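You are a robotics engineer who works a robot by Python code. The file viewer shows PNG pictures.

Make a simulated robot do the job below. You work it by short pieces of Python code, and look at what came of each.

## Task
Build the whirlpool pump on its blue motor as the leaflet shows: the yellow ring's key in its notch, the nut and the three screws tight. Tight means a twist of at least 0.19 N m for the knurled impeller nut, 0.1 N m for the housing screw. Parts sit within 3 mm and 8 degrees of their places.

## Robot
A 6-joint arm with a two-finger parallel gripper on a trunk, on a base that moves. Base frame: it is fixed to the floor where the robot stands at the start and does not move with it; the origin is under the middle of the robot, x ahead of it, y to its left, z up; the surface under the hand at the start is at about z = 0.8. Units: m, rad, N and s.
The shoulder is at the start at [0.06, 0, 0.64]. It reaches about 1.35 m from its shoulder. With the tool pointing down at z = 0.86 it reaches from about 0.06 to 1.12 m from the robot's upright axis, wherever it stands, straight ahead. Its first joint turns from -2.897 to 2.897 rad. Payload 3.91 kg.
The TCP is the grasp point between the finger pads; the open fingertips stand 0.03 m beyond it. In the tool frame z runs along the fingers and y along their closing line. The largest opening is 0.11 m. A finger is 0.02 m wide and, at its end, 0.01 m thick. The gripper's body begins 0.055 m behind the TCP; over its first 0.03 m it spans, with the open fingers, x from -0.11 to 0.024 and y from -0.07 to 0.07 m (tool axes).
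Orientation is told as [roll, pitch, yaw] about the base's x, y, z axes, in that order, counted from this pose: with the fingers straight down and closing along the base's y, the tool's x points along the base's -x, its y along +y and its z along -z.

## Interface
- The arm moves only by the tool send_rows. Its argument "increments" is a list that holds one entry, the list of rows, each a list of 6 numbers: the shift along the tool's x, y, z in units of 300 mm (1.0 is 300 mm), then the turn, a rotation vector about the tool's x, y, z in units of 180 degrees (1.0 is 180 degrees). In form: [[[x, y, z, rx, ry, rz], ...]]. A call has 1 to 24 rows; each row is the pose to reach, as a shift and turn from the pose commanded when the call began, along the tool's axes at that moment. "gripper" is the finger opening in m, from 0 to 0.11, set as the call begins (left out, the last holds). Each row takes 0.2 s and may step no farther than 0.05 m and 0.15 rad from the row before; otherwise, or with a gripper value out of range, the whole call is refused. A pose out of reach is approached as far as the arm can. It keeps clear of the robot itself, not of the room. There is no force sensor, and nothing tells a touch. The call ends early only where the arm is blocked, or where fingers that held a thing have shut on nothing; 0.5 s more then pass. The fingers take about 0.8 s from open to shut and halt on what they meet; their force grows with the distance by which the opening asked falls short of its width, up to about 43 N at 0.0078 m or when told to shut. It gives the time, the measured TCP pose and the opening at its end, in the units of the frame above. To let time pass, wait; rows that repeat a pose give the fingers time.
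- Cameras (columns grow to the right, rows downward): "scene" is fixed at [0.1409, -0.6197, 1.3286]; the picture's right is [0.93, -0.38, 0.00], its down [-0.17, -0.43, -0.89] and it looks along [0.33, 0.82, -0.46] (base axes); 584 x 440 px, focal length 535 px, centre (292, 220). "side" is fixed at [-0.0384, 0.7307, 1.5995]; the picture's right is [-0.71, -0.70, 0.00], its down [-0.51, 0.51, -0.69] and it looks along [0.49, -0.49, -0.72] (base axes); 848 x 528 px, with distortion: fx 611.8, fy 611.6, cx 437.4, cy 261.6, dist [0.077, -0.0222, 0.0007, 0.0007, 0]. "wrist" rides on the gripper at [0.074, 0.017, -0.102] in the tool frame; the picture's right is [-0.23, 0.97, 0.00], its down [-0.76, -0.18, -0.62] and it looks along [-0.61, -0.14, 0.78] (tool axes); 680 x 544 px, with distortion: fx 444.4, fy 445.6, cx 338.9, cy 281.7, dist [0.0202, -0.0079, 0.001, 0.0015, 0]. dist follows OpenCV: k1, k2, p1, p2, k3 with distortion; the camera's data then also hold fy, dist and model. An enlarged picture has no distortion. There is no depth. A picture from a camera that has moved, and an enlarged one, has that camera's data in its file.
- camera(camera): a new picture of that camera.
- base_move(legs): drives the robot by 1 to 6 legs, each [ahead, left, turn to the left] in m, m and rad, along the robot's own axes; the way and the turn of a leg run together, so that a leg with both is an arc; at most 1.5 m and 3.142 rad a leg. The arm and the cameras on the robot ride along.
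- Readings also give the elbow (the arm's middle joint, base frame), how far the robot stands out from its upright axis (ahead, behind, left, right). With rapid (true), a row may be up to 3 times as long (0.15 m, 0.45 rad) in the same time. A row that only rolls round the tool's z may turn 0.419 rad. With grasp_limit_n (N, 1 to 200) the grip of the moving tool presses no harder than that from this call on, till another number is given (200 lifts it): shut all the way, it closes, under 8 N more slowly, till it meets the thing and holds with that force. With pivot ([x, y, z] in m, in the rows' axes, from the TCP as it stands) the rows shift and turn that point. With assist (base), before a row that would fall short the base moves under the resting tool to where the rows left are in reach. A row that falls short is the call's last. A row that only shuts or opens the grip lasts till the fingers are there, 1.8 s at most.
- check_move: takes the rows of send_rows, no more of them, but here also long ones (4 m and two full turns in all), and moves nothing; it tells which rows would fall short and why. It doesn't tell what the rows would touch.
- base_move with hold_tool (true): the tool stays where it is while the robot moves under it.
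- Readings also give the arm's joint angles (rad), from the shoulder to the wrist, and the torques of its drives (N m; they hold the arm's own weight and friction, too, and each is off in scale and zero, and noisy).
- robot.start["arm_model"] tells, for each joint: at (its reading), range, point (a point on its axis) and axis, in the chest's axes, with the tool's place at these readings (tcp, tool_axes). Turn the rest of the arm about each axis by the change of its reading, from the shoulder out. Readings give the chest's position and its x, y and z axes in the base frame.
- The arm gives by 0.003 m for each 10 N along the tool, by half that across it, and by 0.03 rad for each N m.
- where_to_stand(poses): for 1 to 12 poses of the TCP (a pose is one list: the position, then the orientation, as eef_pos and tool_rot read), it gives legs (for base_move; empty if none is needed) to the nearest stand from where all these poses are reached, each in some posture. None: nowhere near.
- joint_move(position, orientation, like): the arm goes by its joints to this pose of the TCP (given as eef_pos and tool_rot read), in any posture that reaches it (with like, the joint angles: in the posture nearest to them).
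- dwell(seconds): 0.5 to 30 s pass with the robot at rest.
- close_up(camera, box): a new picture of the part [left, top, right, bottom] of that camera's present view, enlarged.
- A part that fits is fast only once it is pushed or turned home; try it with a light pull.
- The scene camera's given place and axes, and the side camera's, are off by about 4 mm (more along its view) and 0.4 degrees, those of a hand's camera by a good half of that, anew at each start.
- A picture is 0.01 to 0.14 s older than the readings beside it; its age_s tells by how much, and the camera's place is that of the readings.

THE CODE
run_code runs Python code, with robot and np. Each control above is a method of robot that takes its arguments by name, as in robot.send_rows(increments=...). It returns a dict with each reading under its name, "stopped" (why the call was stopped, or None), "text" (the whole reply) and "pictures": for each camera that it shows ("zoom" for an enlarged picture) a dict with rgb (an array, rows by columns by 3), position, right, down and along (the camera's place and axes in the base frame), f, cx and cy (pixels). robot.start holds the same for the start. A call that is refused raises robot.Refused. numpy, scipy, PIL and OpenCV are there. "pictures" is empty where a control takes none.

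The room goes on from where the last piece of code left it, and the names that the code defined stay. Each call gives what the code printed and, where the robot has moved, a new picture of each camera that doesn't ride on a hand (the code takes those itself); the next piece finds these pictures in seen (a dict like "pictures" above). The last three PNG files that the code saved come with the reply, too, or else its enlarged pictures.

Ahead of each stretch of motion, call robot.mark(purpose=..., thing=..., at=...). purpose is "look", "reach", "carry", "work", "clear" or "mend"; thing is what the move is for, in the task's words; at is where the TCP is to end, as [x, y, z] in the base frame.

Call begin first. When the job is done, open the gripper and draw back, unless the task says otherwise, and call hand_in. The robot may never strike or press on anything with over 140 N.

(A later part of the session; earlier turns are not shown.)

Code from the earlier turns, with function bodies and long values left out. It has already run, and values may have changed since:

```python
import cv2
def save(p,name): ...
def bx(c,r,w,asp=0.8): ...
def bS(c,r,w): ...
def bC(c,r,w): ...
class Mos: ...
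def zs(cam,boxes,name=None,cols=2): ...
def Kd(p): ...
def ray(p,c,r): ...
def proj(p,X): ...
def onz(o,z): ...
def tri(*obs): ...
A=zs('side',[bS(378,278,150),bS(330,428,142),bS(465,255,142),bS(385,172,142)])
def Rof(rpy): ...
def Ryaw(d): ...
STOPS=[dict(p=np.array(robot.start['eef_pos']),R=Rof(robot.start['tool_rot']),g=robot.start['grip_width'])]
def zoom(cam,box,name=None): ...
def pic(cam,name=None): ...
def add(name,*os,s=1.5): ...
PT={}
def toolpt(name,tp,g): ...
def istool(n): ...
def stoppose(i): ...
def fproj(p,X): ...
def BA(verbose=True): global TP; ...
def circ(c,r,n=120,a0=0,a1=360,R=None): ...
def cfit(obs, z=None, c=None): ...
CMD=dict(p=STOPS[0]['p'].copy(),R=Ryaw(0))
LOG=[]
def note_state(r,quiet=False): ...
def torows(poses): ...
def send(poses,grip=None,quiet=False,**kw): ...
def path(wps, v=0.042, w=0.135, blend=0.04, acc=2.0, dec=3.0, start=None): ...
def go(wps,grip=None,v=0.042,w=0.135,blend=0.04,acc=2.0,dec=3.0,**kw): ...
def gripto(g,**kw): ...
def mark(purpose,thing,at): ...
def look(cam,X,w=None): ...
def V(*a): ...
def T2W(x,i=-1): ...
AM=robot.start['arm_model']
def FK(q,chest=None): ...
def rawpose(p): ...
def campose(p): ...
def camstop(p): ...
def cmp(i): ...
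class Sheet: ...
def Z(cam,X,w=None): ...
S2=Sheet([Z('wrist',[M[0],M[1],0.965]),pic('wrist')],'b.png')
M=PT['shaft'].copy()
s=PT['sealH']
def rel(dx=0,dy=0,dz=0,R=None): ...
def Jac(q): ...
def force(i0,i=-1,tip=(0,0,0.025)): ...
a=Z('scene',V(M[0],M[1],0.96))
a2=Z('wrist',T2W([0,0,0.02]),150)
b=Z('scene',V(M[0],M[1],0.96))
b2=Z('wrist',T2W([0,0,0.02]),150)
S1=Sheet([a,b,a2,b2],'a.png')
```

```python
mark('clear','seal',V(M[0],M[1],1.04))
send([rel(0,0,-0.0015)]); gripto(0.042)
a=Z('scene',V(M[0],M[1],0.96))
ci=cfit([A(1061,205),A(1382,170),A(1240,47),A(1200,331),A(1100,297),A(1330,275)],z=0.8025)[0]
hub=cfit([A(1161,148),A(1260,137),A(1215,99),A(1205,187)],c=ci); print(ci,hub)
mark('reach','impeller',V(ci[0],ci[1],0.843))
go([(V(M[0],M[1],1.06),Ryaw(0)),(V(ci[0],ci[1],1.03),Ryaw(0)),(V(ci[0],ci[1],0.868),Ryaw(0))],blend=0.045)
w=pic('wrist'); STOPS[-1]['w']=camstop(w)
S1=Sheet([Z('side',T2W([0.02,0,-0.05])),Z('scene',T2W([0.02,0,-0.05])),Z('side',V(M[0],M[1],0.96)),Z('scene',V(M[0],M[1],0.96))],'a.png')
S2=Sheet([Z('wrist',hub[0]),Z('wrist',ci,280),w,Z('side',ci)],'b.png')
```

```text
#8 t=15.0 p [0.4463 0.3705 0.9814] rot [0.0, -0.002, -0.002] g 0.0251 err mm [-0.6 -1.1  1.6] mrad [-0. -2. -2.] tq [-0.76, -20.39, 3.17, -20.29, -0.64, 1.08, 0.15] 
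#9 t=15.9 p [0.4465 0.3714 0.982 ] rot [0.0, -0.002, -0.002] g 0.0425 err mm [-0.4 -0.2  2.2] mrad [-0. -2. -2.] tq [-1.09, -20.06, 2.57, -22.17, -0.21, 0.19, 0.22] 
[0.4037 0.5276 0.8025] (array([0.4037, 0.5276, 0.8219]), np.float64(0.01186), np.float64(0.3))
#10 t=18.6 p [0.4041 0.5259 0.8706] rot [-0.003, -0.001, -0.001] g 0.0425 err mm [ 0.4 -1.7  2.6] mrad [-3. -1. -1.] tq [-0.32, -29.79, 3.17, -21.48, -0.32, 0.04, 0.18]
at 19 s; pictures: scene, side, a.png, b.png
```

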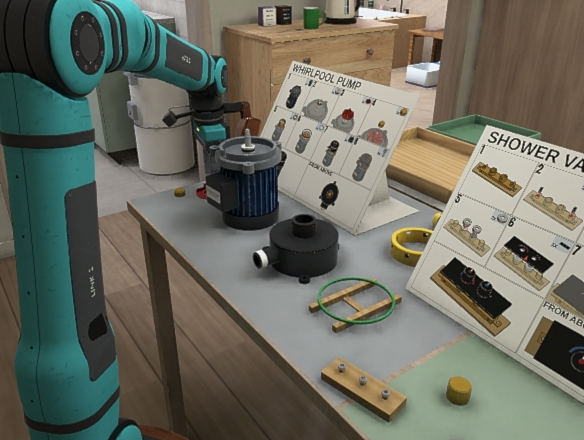

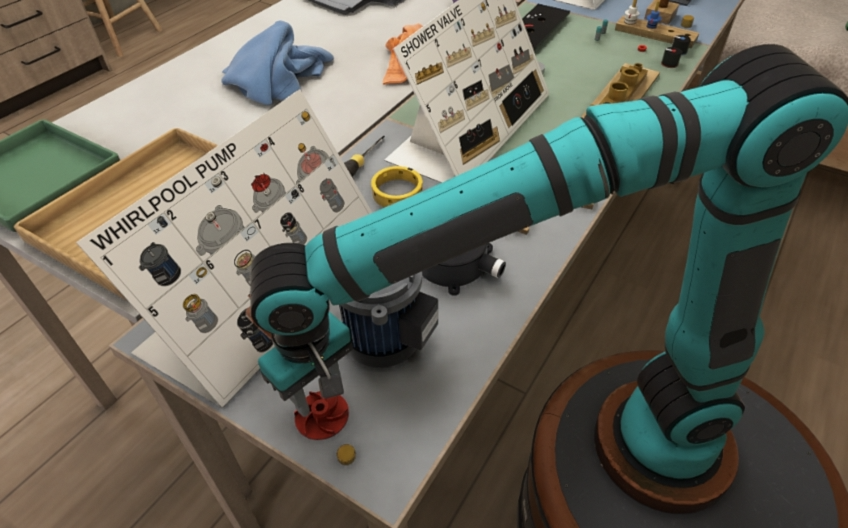

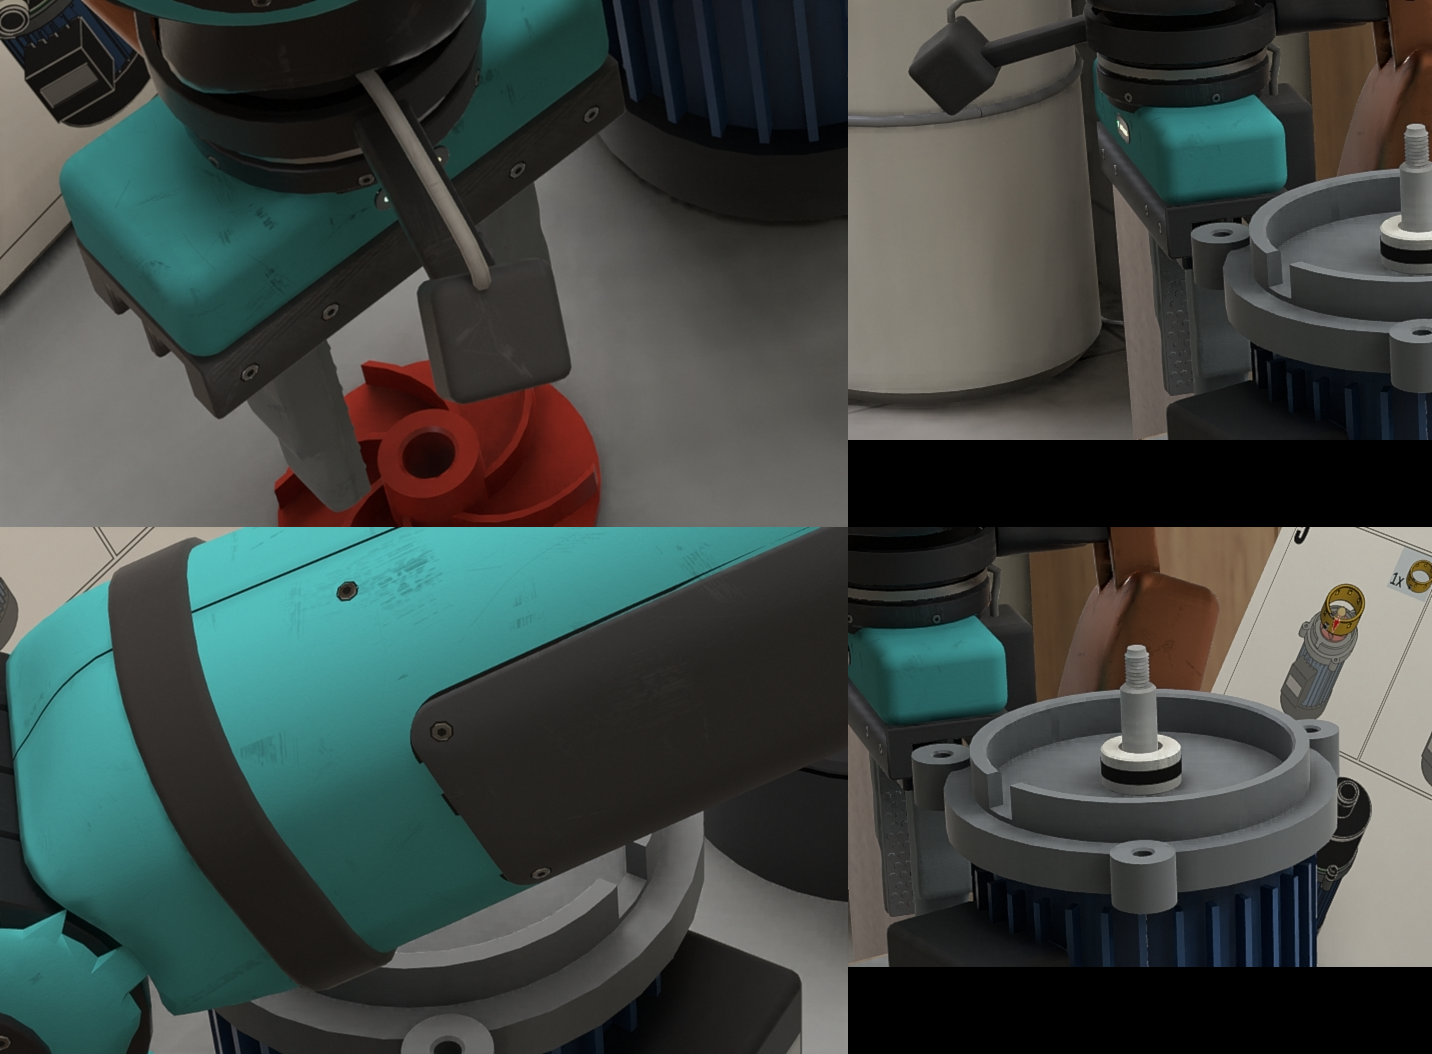

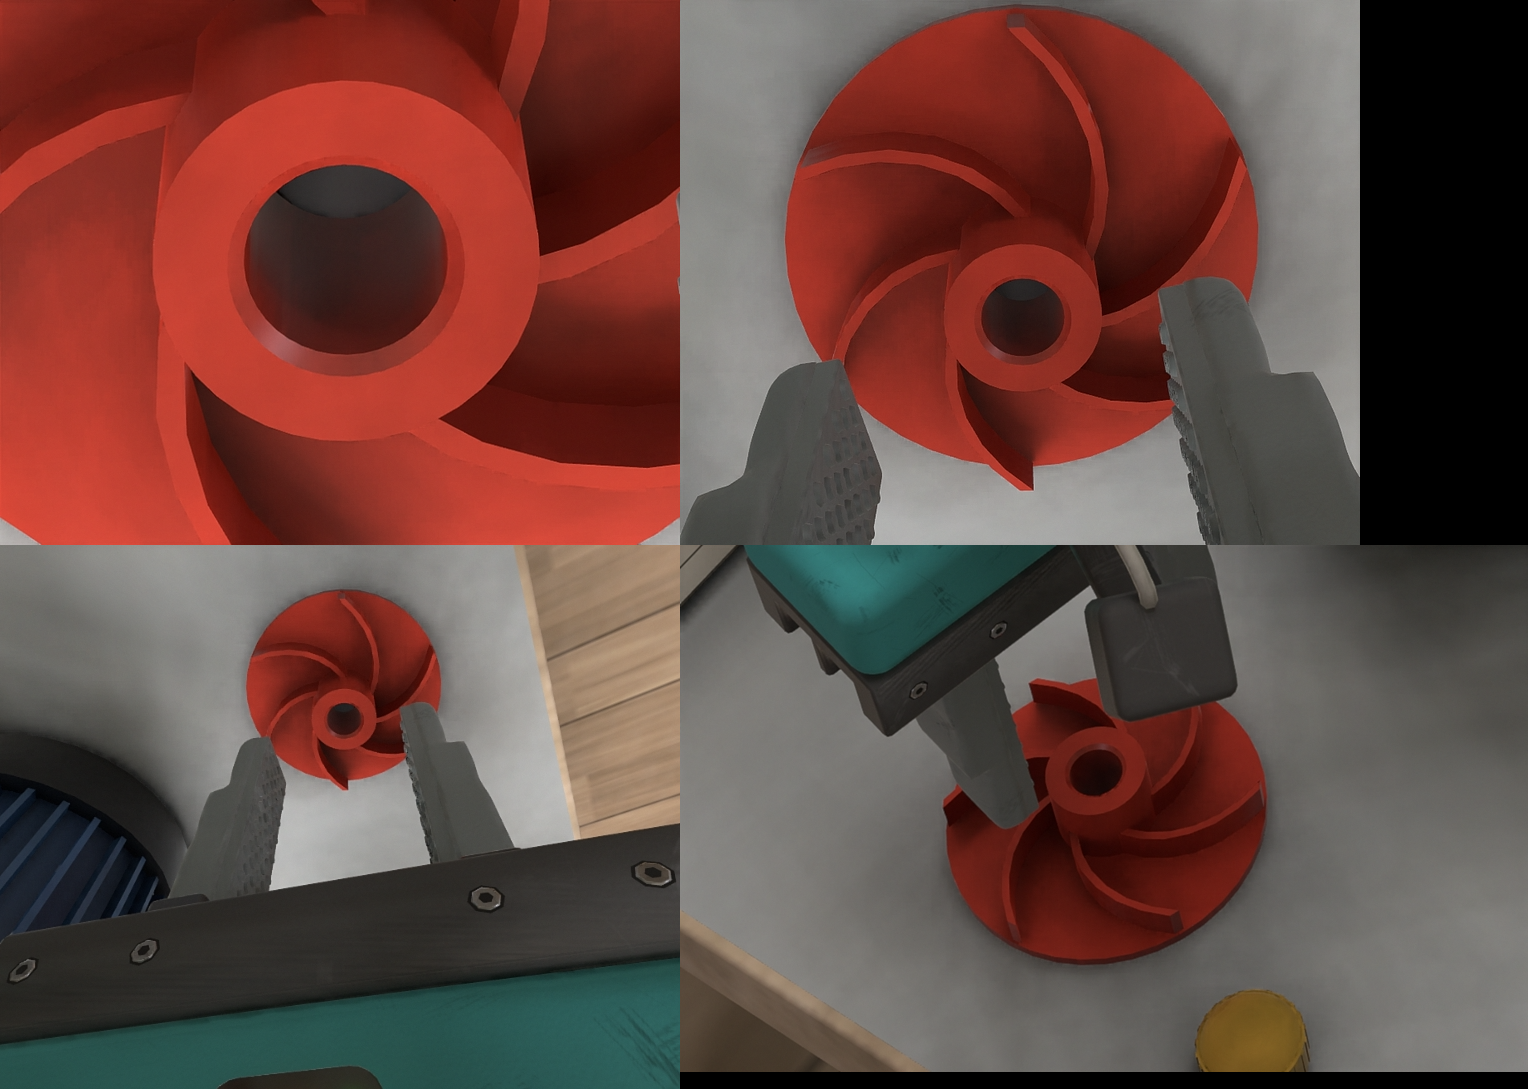

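```python
add('rs+2',S1(250,373),S1(1102,153)); add('rs+1',S1(331,312),S1(1115,166)); add('rs-1',S1(517,170),S1(1146,210)); add('rs-2',S1(590,114),S1(1161,228))
add('hub',S2(346,265),S2(1096,769))
add('vane',S2(1027,490),S2(1032,682),s=2)
BA(); cmp(10)
for k in ['hub','vane','shaft','nut','tabc']: print(k,PT[k])
M=PT['shaft'].copy()
print(cfit([S1(1101,750),S1(1181,750),S1(1141,764)],c=V(M[0],M[1],0.96)), cfit([S1(1141,793),S1(1106,786),S1(1176,786)],c=V(M[0],M[1],0.95)))
```

```text
scene [ 0.0044 -0.0015 -0.0015 -0.0003 -0.0004  0.0089]
side [ 0.0017 -0.0003  0.0022 -0.0022  0.0022 -0.0016]
wrist [-0.001   0.0018  0.0035 -0.0004  0.0032  0.0001]
TP [ 0.0231  0.0252  0.0458 -0.063   0.0098  0.0004  0.0303] rms 0.44112442939878826
  res hlugR side 0 [-2.9013 -0.5729]
stop 0 [ 0.0001 -0.001   0.0002  0.0009  0.0004  0.0002]
stop 1 [-0.0008 -0.0004 -0.0007 -0.0002 -0.0002 -0.0001]
stop 4 [-0.0001  0.0005  0.0001 -0.0009 -0.0009 -0.0003]
stop 10 [0.0006 0.0004 0.0011 0.0001 0.0001 0.0004]
10 eef [-0.1 -0.1 -0.4] [-0.6 -0.4 -1.1] cmd [-0.5  1.6 -3. ] [ 2.4  0.6 -0.1] cam [ 0.2  0.6 -1.6] [ 3.2 -0.2 -1.4]
hub [0.4021 0.5281 0.8244]
vane [0.4418 0.5201 0.8095]
shaft [0.4466 0.3718 0.9961]
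nut [0.328  0.5429 0.8111]
tabc [0.2149 0.5592 0.7993]
(array([0.4466, 0.3718, 0.96  ]), np.float64(0.01359), np.float64(0.09)) (array([0.4466, 0.3718, 0.9498]), np.float64(0.01373), np.float64(0.05))
at 19 s; pictures: none, as the robot has not moved
```

```python
def toward(ptrue,R=None):
    return (CMD['p']+np.array(ptrue)-stoppose(len(STOPS)-1)[1], CMD['R'] if R is None else R)
h=PT['hub'].copy()
mark('reach','impeller',V(h[0],h[1],0.8442))
go([toward(V(h[0],h[1],0.8442))],v=0.02,acc=1,dec=2)
gripto(0.0,grasp_limit_n=30)
if 0.02<STOPS[-1]['g']<0.027:
    mark('carry','impeller',V(M[0],M[1],1.005))
    go([rel(0,0,0.19),(V(0.43,0.43,1.065),Ryaw(0)),(V(M[0],M[1]+0.0005,1.049),Ryaw(0))],blend=0.05)
    w=pic('wrist'); STOPS[-1]['w']=camstop(w)
    S1=Sheet([Z('side',T2W([0.02,0,-0.05])),Z('scene',T2W([0.02,0,-0.05])),Z('side',T2W([0,0,0.04])),Z('scene',T2W([0,0,0.04]))],'a.png')
    S2=Sheet([Z('wrist',T2W([0,0,0.02])),Z('wrist',PT['lugR'])],'b.png')
```

```text
#11 t=19.7 p [0.4007 0.5291 0.8431] rot [-0.001, -0.001, -0.001] g 0.0425 err mm [-0.9 -0.6  1.9] mrad [-1. -1. -1.] tq [-1.26, -29.68, 2.86, -21.05, -0.15, 0.05, 0.19] 
#12 t=21.3 p [0.4007 0.5294 0.8433] rot [-0.005, 0.001, -0.001] g 0.0227 err mm [-0.9 -0.3  2.1] mrad [-5.  1. -1.] tq [0.12, -29.71, 2.65, -20.56, -0.21, 0.07, 0.07] 
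#13 t=24.0 p [0.4453 0.3718 1.0512] rot [-0.005, 0.001, -0.001] g 0.0227 err mm [-1.3 -0.5  2.2] mrad [-5.  1. -1.] tq [-0.49, -19.66, 2.67, -22.22, -0.25, 0.23, 0.16]
at 24 s; pictures: scene, side, a.png, b.png
```

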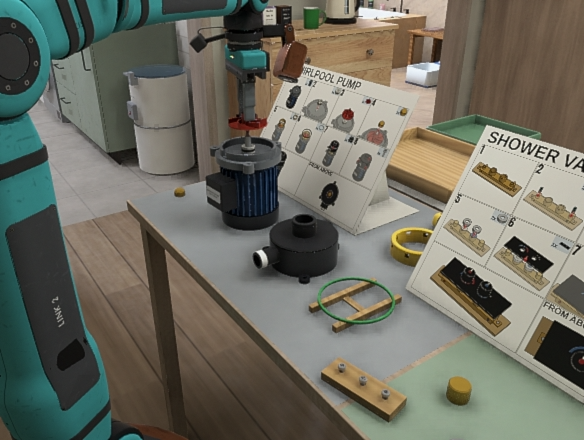

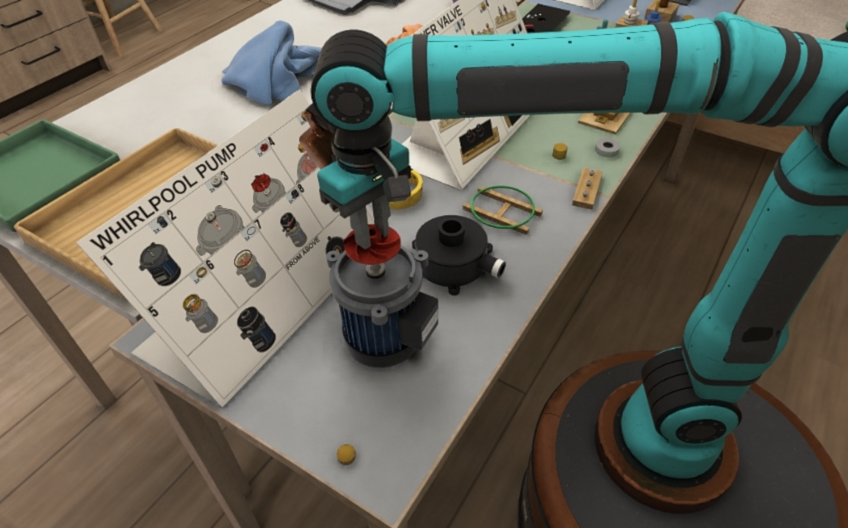

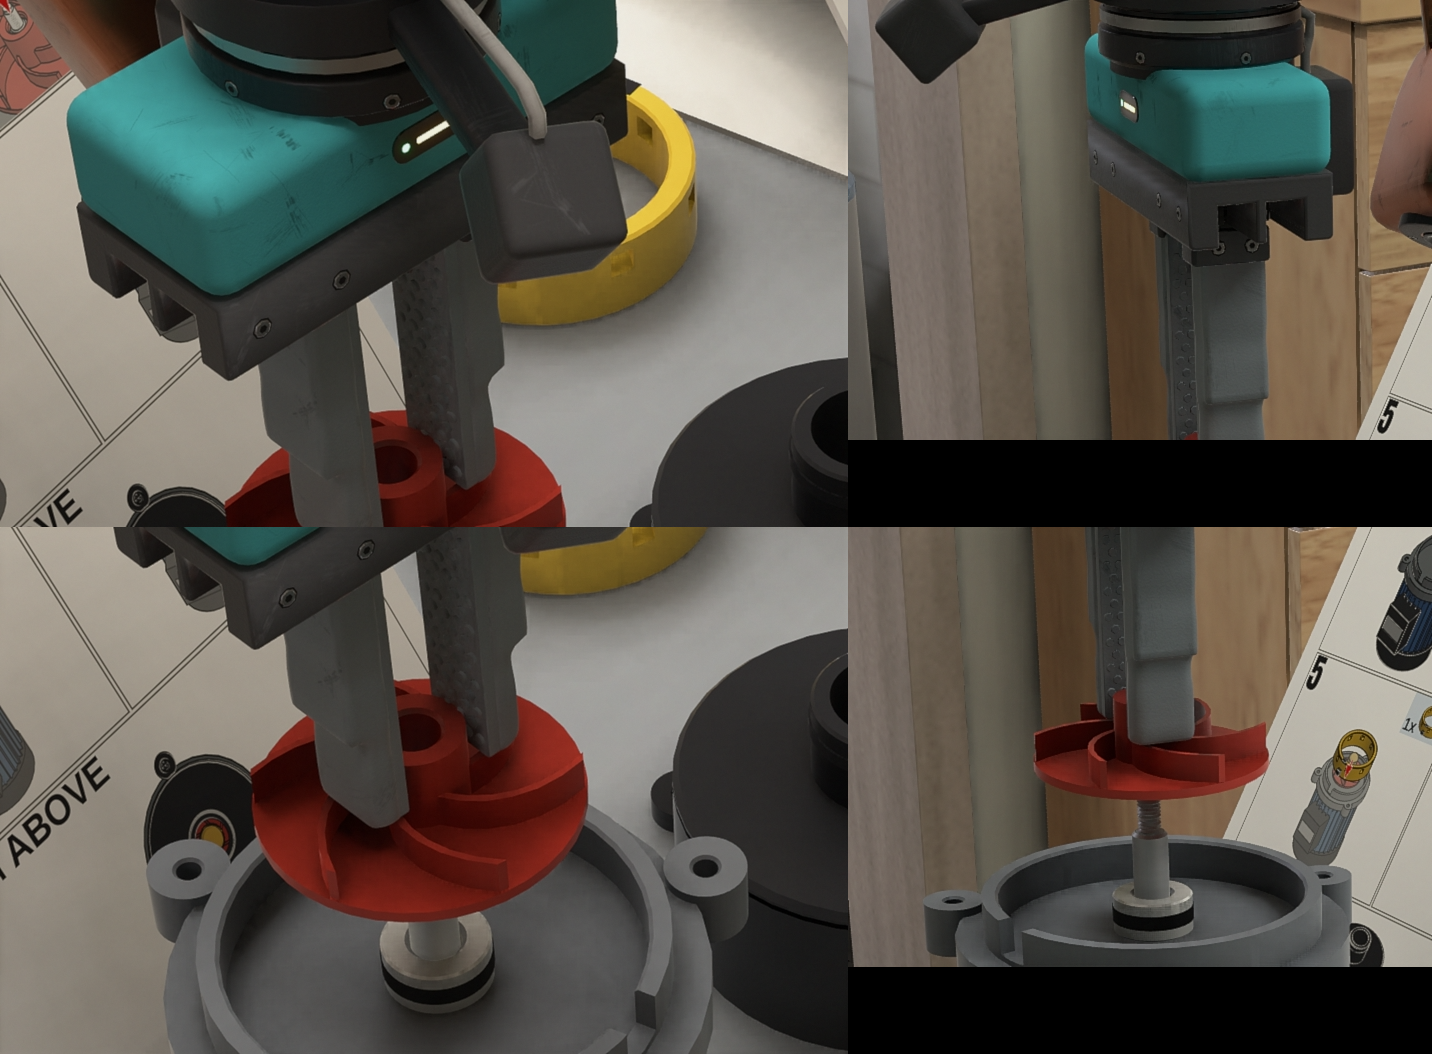

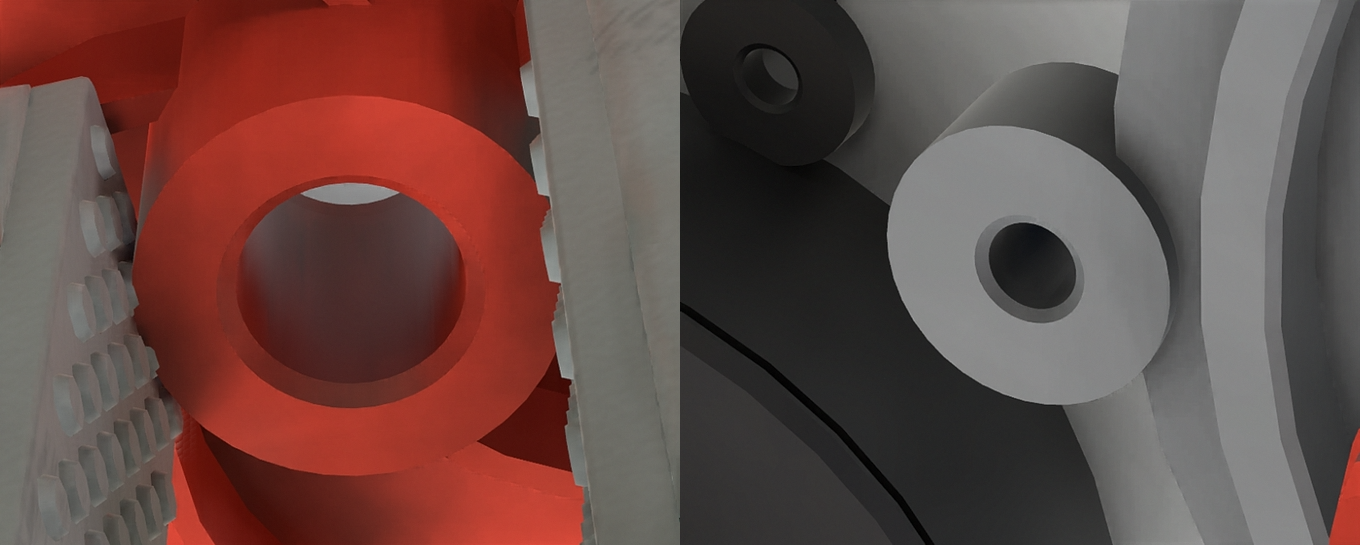

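```python
add('rs+2',S1(263,328),S1(1095,157)); add('rs+1',S1(341,280),S1(1112,169)); add('rs-1',S1(1158,200)); add('rs-2',S1(1178,213))
add('hubH',S2(351,292),S1(417,731))
add('lugR',S2(1029,269)); add('hlugL',S2(768,78),s=2)
BA(); cmp(13)
for k in ['hubH','shaft']: print(k,PT[k])
M=PT['shaft'].copy(); h=PT['hubH']
print(cfit([S1(1034,763),S1(1269,760),S1(252,800),S1(588,790),S1(420,912),S1(1150,793)],z=h[2]-0.022))
```

```text
scene [ 0.0044 -0.0015 -0.0018 -0.0004 -0.0005  0.0089]
side [ 0.0021 -0.0002  0.0021 -0.0024  0.0025 -0.0019]
wrist [-0.0008  0.0018  0.0034 -0.0004  0.0032  0.0001]
TP [ 0.0231  0.0252  0.0458 -0.063   0.0098  0.0004  0.0303] rms 0.45164072428950625
  res hlugR side 0 [-2.8525 -0.5361]
  res hubH side 13 [-3.2286 -1.2718]
stop 1 [-0.0009 -0.0006 -0.0007 -0.0002 -0.0001 -0.0001]
stop 4 [-0.0007  0.0005  0.0001 -0.001  -0.0007 -0.0002]
stop 10 [0.0005 0.0003 0.0011 0.     0.0002 0.0004]
stop 13 [ 0.0014  0.0007  0.0002  0.0003 -0.0007 -0.0002]
13 eef [-0.3  0.7  0.2] [-1.4 -0.7 -0.2] cmd [ 1.   1.2 -2. ] [ 3.6 -1.7  0.8] cam [ 0.5 -0.3 -0.6] [1.  0.1 0.2]
hubH [0.4475 0.371  1.0296]
shaft [0.4465 0.372  0.9962]
(array([0.4482, 0.3719, 1.0076]), np.float64(0.03806), np.float64(2.29))
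at 24 s; pictures: none, as the robot has not moved
```

```python
mark('carry','impeller',V(M[0]-0.002,M[1],1.006))
go([rel(-0.001,0.0011,-0.006),rel(-0.001,0.0011,-0.049)],v=0.008,blend=0.003,acc=1,dec=3); print(force(13))
S1=Sheet([Z('side',T2W([0,0,0.02])),Z('scene',T2W([0,0,0.02])),Z('wrist',T2W([0,0,0.02]))],'a.png')
```

```text
#14 t=26.0 p [0.4441 0.3726 1.0067] rot [-0.003, 0.001, -0.001] g 0.0227 err mm [-1.5 -0.8  6.7] mrad [-3.  1. -1.] tq [-0.51, -15.55, 2.66, -18.22, -0.45, -0.27, 0.21] 
[-2.  -0.9  7.7]
at 26 s; pictures: scene, side, a.png
```

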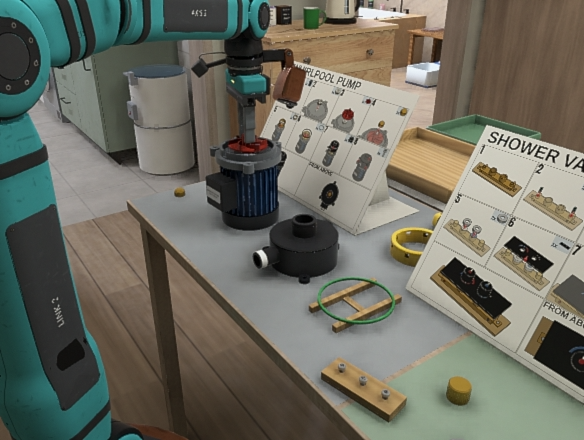

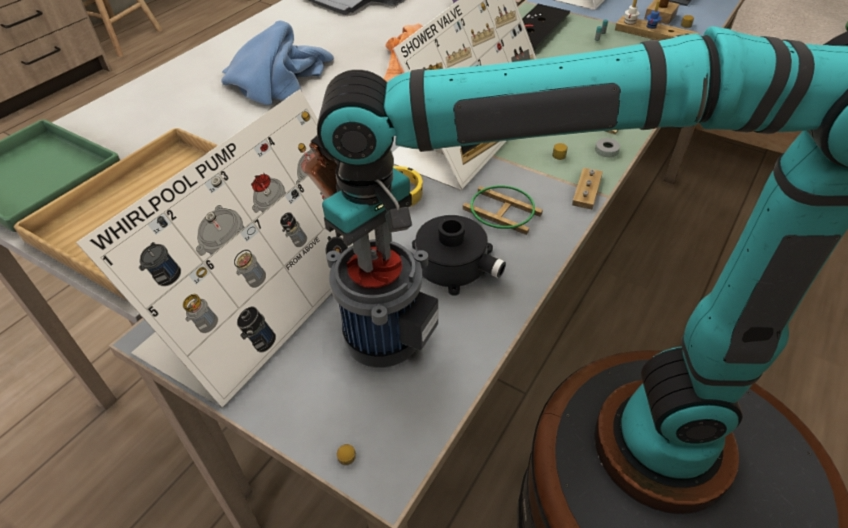

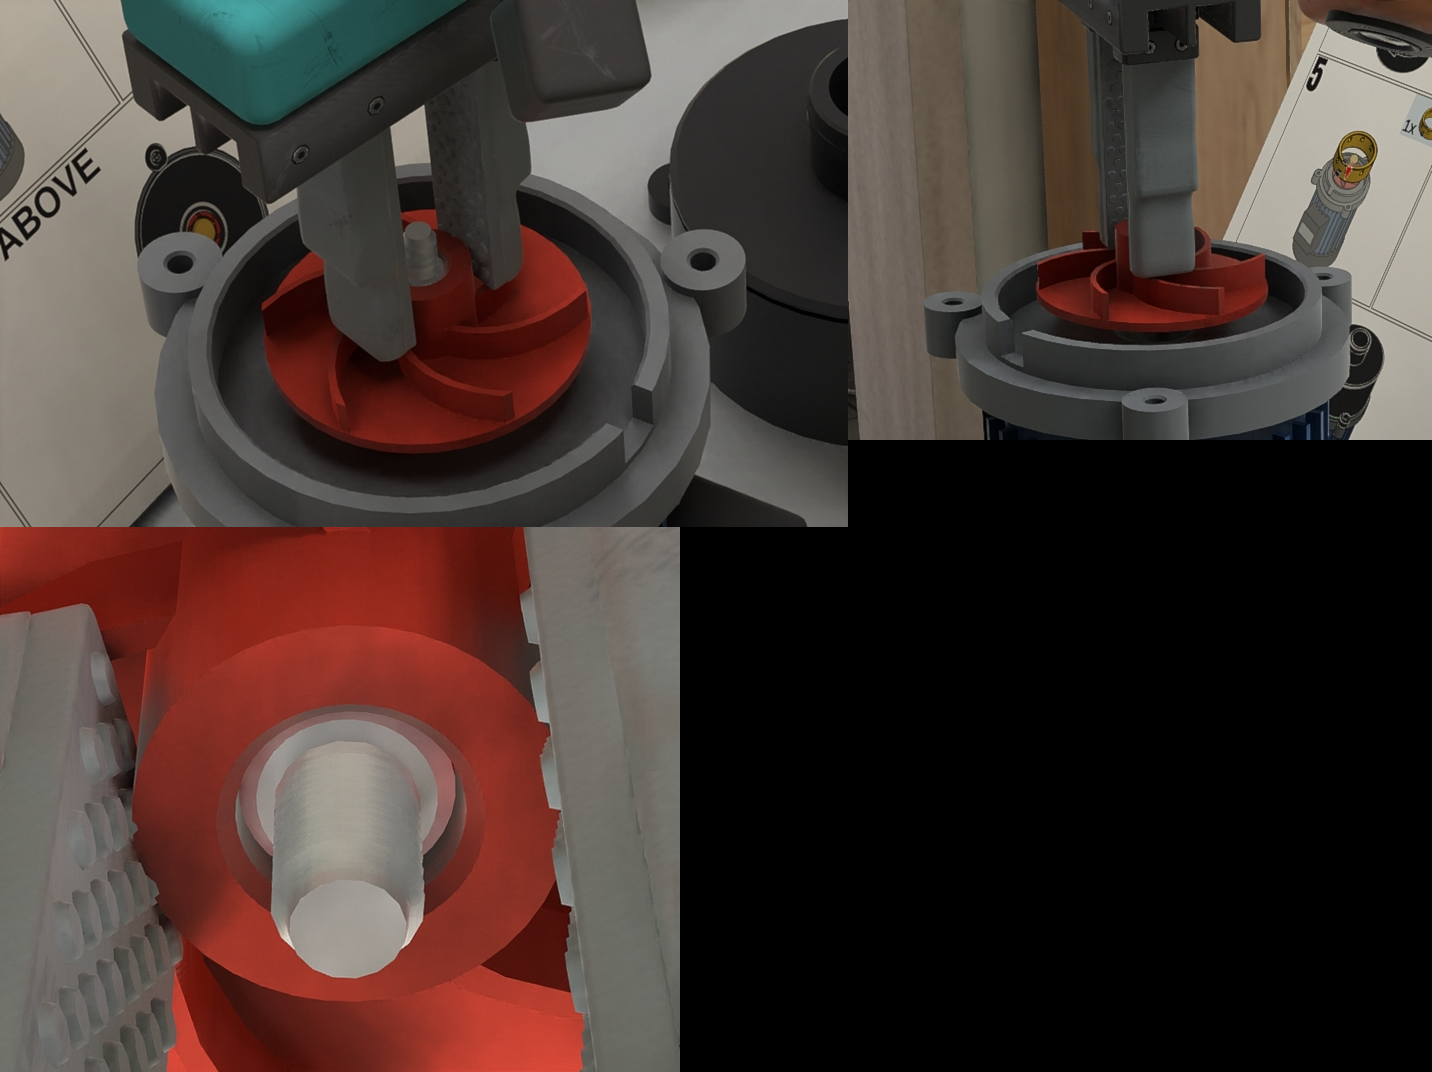

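```python
mark('clear','impeller',V(M[0],M[1],1.05))
send([rel(0,0,0.004)]); gripto(0.042)
n=PT['nut'].copy()
mark('reach','knurled impeller nut',V(n[0],n[1],0.832))
go([(V(M[0]-0.002,M[1],1.065),Ryaw(5)),(V(n[0]+0.01,n[1]-0.01,1.03),Ryaw(55)),(V(n[0],n[1],0.89),Ryaw(90)),(V(n[0],n[1],0.845),Ryaw(90))],blend=0.04,w=0.145)
w=pic('wrist'); STOPS[-1]['w']=camstop(w)
S1=Sheet([Z('side',T2W([0,0,0.0])),Z('scene',T2W([0.02,0,-0.01])),Z('wrist',n),Z('scene',V(M[0],M[1],0.97))],'a.png')
```

```text
#15 t=26.5 p [0.4442 0.3729 1.0068] rot [-0.004, 0.001, 0.001] g 0.0227 err mm [-1.4 -0.5  2.8] mrad [-4.  1.  1.] tq [0.01, -16.41, 2.56, -22.73, -0.28, -1.1, 0.05] 
#16 t=27.2 p [0.4455 0.3741 1.0057] rot [0.001, 0.002, -0.001] g 0.042 err mm [-0.1  0.7  1.7] mrad [ 1.  2. -1.] tq [-0.47, -20.35, 2.77, -22.17, -0.16, 0.05, 0.05] 
#17 t=30.9 p [0.3275 0.5422 0.8498] rot [0.002, -0.002, 1.571] g 0.042 err mm [-0.4 -0.8  4.8] mrad [2.  2.  0.2] tq [-1.21, -28.43, 2.97, -21.51, -0.02, 0.03, 0.18]
at 31 s; pictures: scene, side, a.png
```

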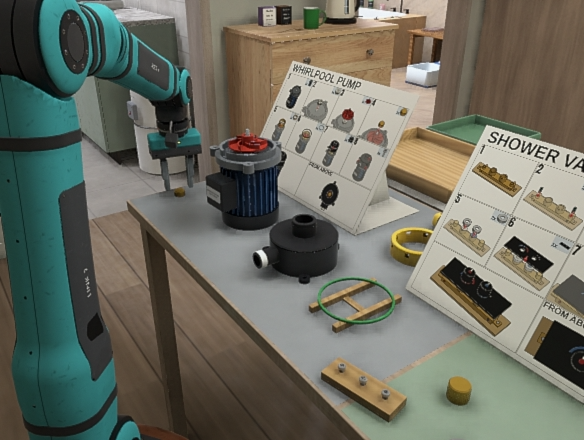

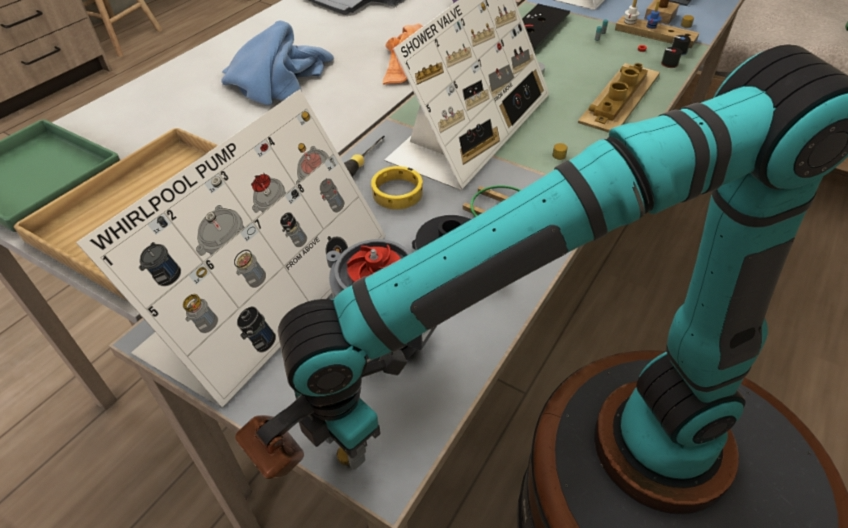

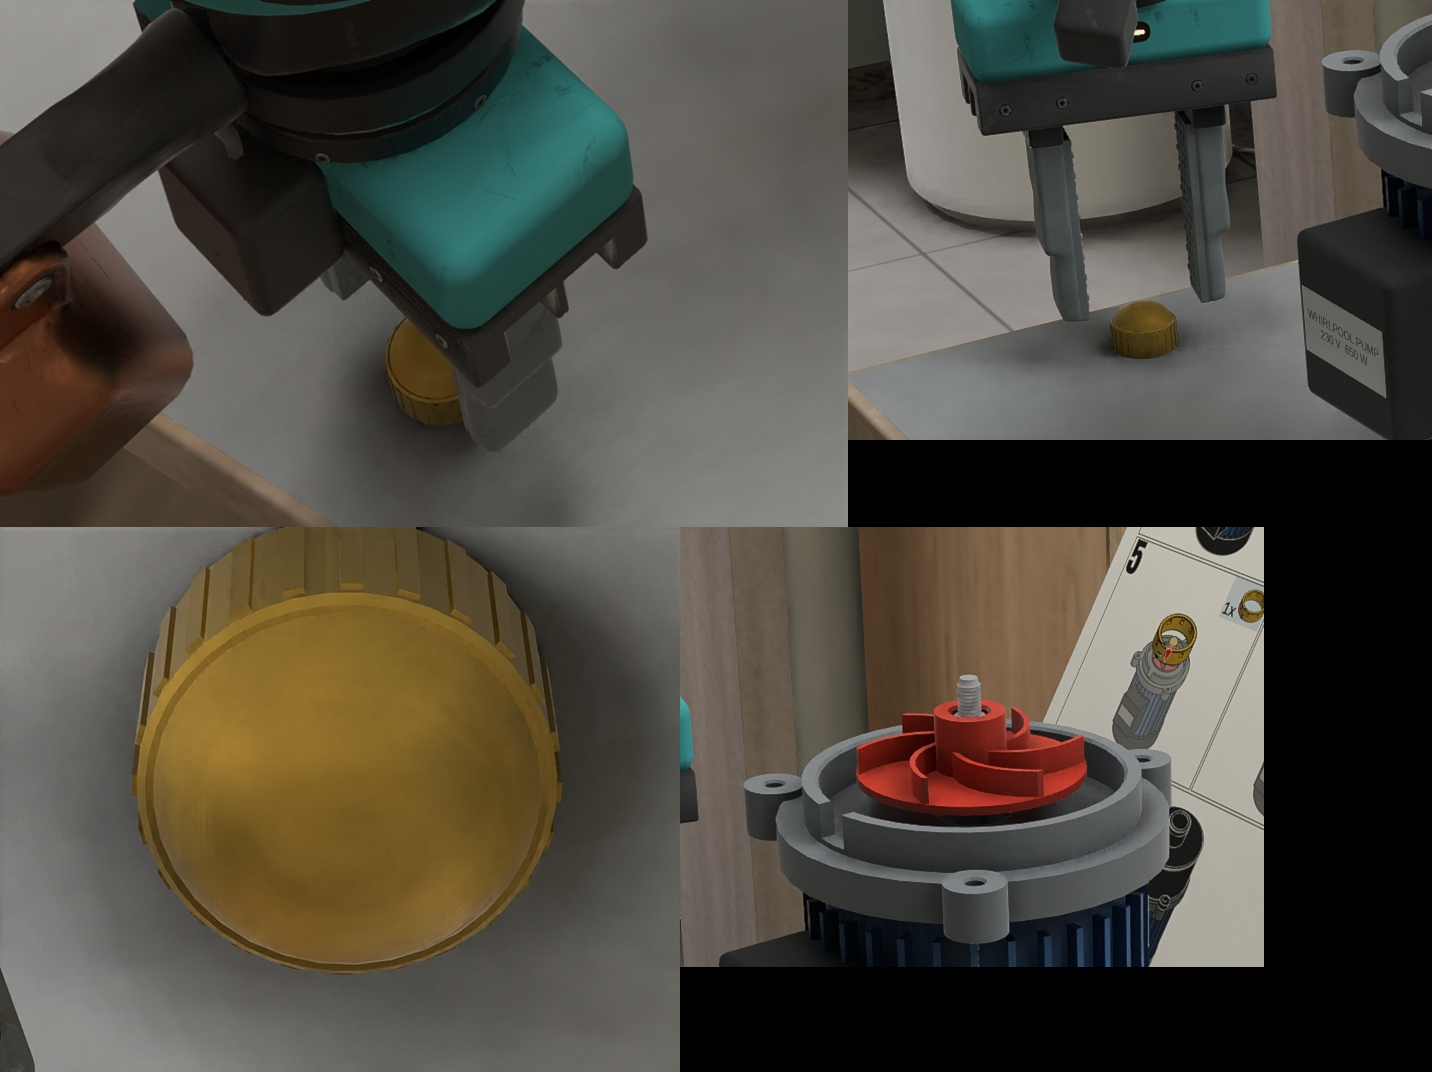

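```python
add('rs+2',S1(1005,110)); add('rs+1',S1(1062,103)); add('rs-1',S1(1197,85)); add('rs-2',S1(1251,78))
add('nut',S1(348,784),s=2)
BA(); cmp(17); n=PT['nut'].copy(); print(n)
def W2T(X,i=-1):
    R,t=stoppose(i%len(STOPS)); return R.T@(np.array(X)-t)
print(W2T(n))
mark('reach','knurled impeller nut',V(n[0],n[1],0.832))
go([toward(V(n[0],n[1],0.8322))],v=0.012,acc=1,dec=2)
S1=Sheet([Z('wrist',T2W([0,0,0.021])),Z('scene',T2W([0,0,0.0]))])
S1.draw([np.array([T2W(x) for x in circ([0,0,0.0211],0.0125,60)])],'a.png')
```

```text
scene [ 0.0043 -0.0017 -0.0017 -0.0002 -0.0007  0.0092]
side [ 0.002  -0.0001  0.0018 -0.0024  0.0024 -0.0015]
wrist [-0.0007  0.0017  0.0034 -0.0004  0.0032  0.0002]
TP [ 0.023   0.0252  0.0458 -0.0629  0.0098  0.0003  0.0303] rms 0.44665762288570576
  res hlugR side 0 [-2.8394 -0.5634]
  res hubH side 13 [-3.2646 -1.2798]
stop 4 [-0.0008  0.0005  0.0001 -0.0011 -0.0008 -0.0002]
stop 10 [ 0.0005  0.0004  0.0012 -0.0001  0.      0.0005]
stop 13 [ 0.0013  0.0007  0.0002  0.0003 -0.0008 -0.0002]
stop 17 [ 0.0002 -0.0003  0.      0.0003  0.0006 -0.0001]
17 eef [-0.3 -0.6  0.1] [-0.2  0.3 -0. ] cmd [ 0.1  0.3 -4.7] [-2.2 -1.7 -0.2] cam [ 0.2  0.2 -0.9] [-0.3  0.8 -0.3]
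[0.3277 0.5426 0.811 ]
[0.0003 0.     0.0387]
#18 t=31.8 p [0.3279 0.5422 0.8301] rot [0.001, -0.002, 1.571] g 0.042 err mm [ 0.1 -0.6  2.6] mrad [2.  1.  0.2] tq [-0.37, -27.44, 2.61, -19.81, -0.22, 0.21, 0.17]
at 32 s; pictures: scene, side, a.png
```

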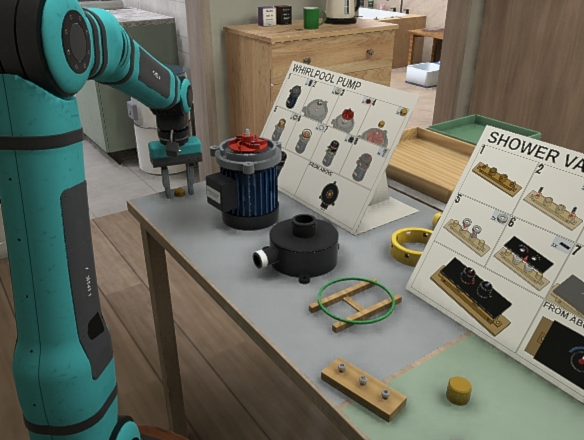

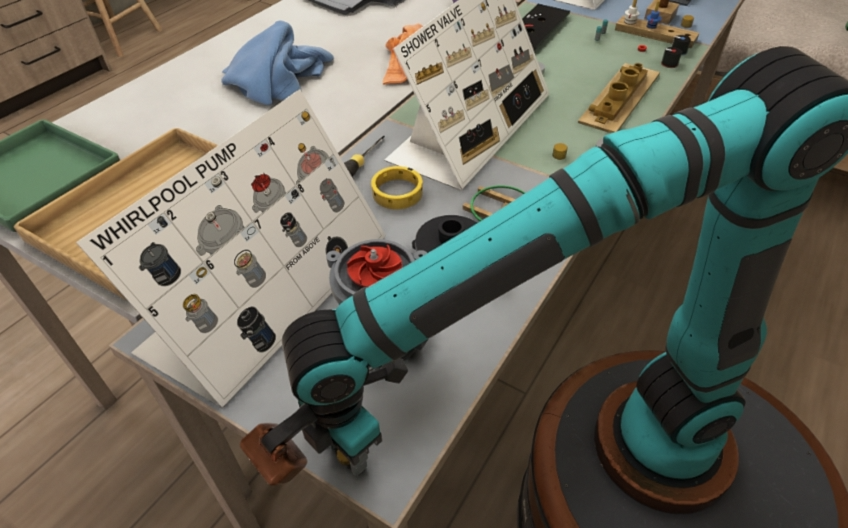

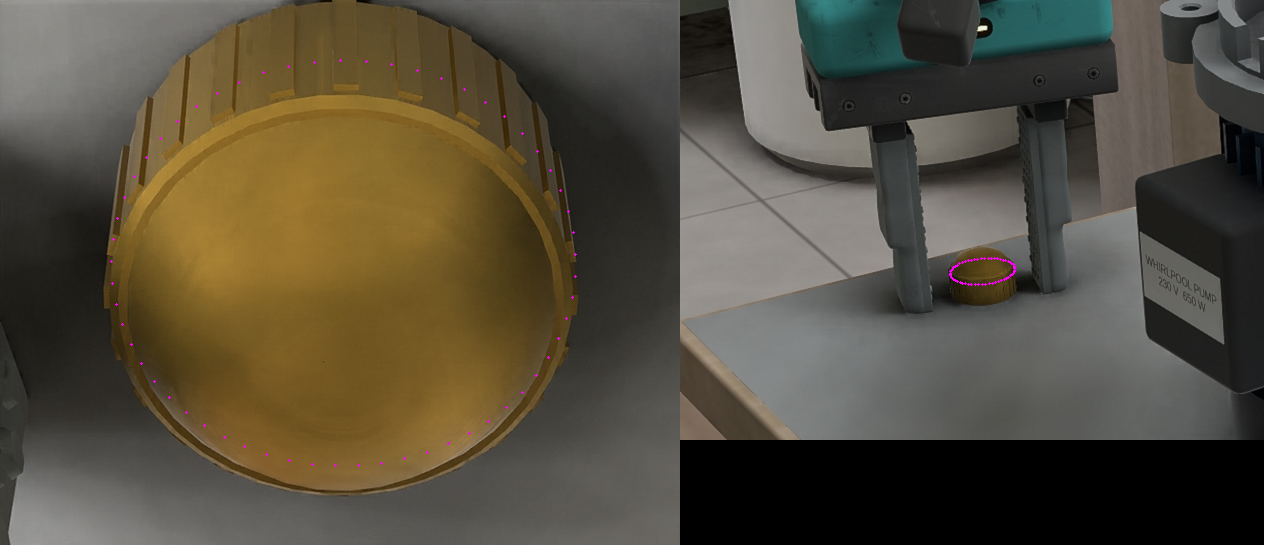

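```python
send([rel(0,0.0006,0.002)]*4,grip=0.0,grasp_limit_n=20)
if STOPS[-1]['g']>0.027: gripto(0.0)
a=Z('wrist',T2W([0,0,0.021]))
M=PT['shaft'].copy()
if 0.021<STOPS[-1]['g']<0.027:
    mark('carry','knurled impeller nut',V(M[0],M[1],1.028))
    go([(CMD['p']+V(0,0,0.08),Ryaw(100)),(CMD['p']+V(0.015,-0.02,0.215),Ryaw(140)),(V(M[0]-0.005,M[1]+0.007,1.05),Ryaw(200)),(V(M[0]+0.0004,M[1]+0.0005,1.035),Ryaw(207))],blend=0.06,w=0.145,dec=4)
    w=pic('wrist'); STOPS[-1]['w']=camstop(w)
    S1=Sheet([Z('side',T2W([0,0,0.03])),Z('scene',T2W([0,0,0.03])),Z('wrist',T2W([0,0,0.021])),w],'a.png')
    S2=Sheet([Z('wrist',PT['lugR']),Z('wrist',PT['lugL']),Z('wrist',V(M[0],M[1],0.98))],'b.png')
    print(LOG[-1])
```

```text
#19 t=33.1 p [0.3278 0.5414 0.8328] rot [0.003, 0.002, 1.571] g 0.0237 err mm [-0.  -2.   3.3] mrad [-2.   3.   0.2] tq [-0.13, -26.77, 2.66, -20.52, -0.06, 0.13, 0.14] 
#20 t=37.5 p [0.4472 0.3713 1.0368] rot [-0.001, 0.001, -2.672] g 0.0237 err mm [ 0.3 -1.1  1.8] mrad [ 1.3 -0.4 -1.6] tq [-0.33, -19.83, 3.31, -21.86, -0.1, 0.13, 0.12] 
clock: 37.5
eef_pos: [0.4472, 0.3713, 1.0368]
tool_rot: [-0.001, 0.001, -2.672]
grip_width: 0.0237
joint angles: [-0.766, -0.103, 0.0, 1.742, 0.0, 1.501, -2.847]
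joint torques: [-0.33, -19.83, 3.31, -21.86, -0.1, 0.13, 0.12]
elbow: [0.0496, -0.0129, 1.2333]
joints allow a turn about the tool's z of: [5.76, -0.175]
robot x, y, heading: [-0.0008, -0.0003, -0.002]
stands out: [0.545, 0.305, 0.432, 0.305]
chest position: [0.0605, 0.0017, 0.6388]
chest axes: [[1.0, 0.0, -0.0021], [0.0, 1.0, -0.0011], [0.0021, 0.0011, 1.0]]
at 37 s; pictures: scene, side, a.png, b.png
```

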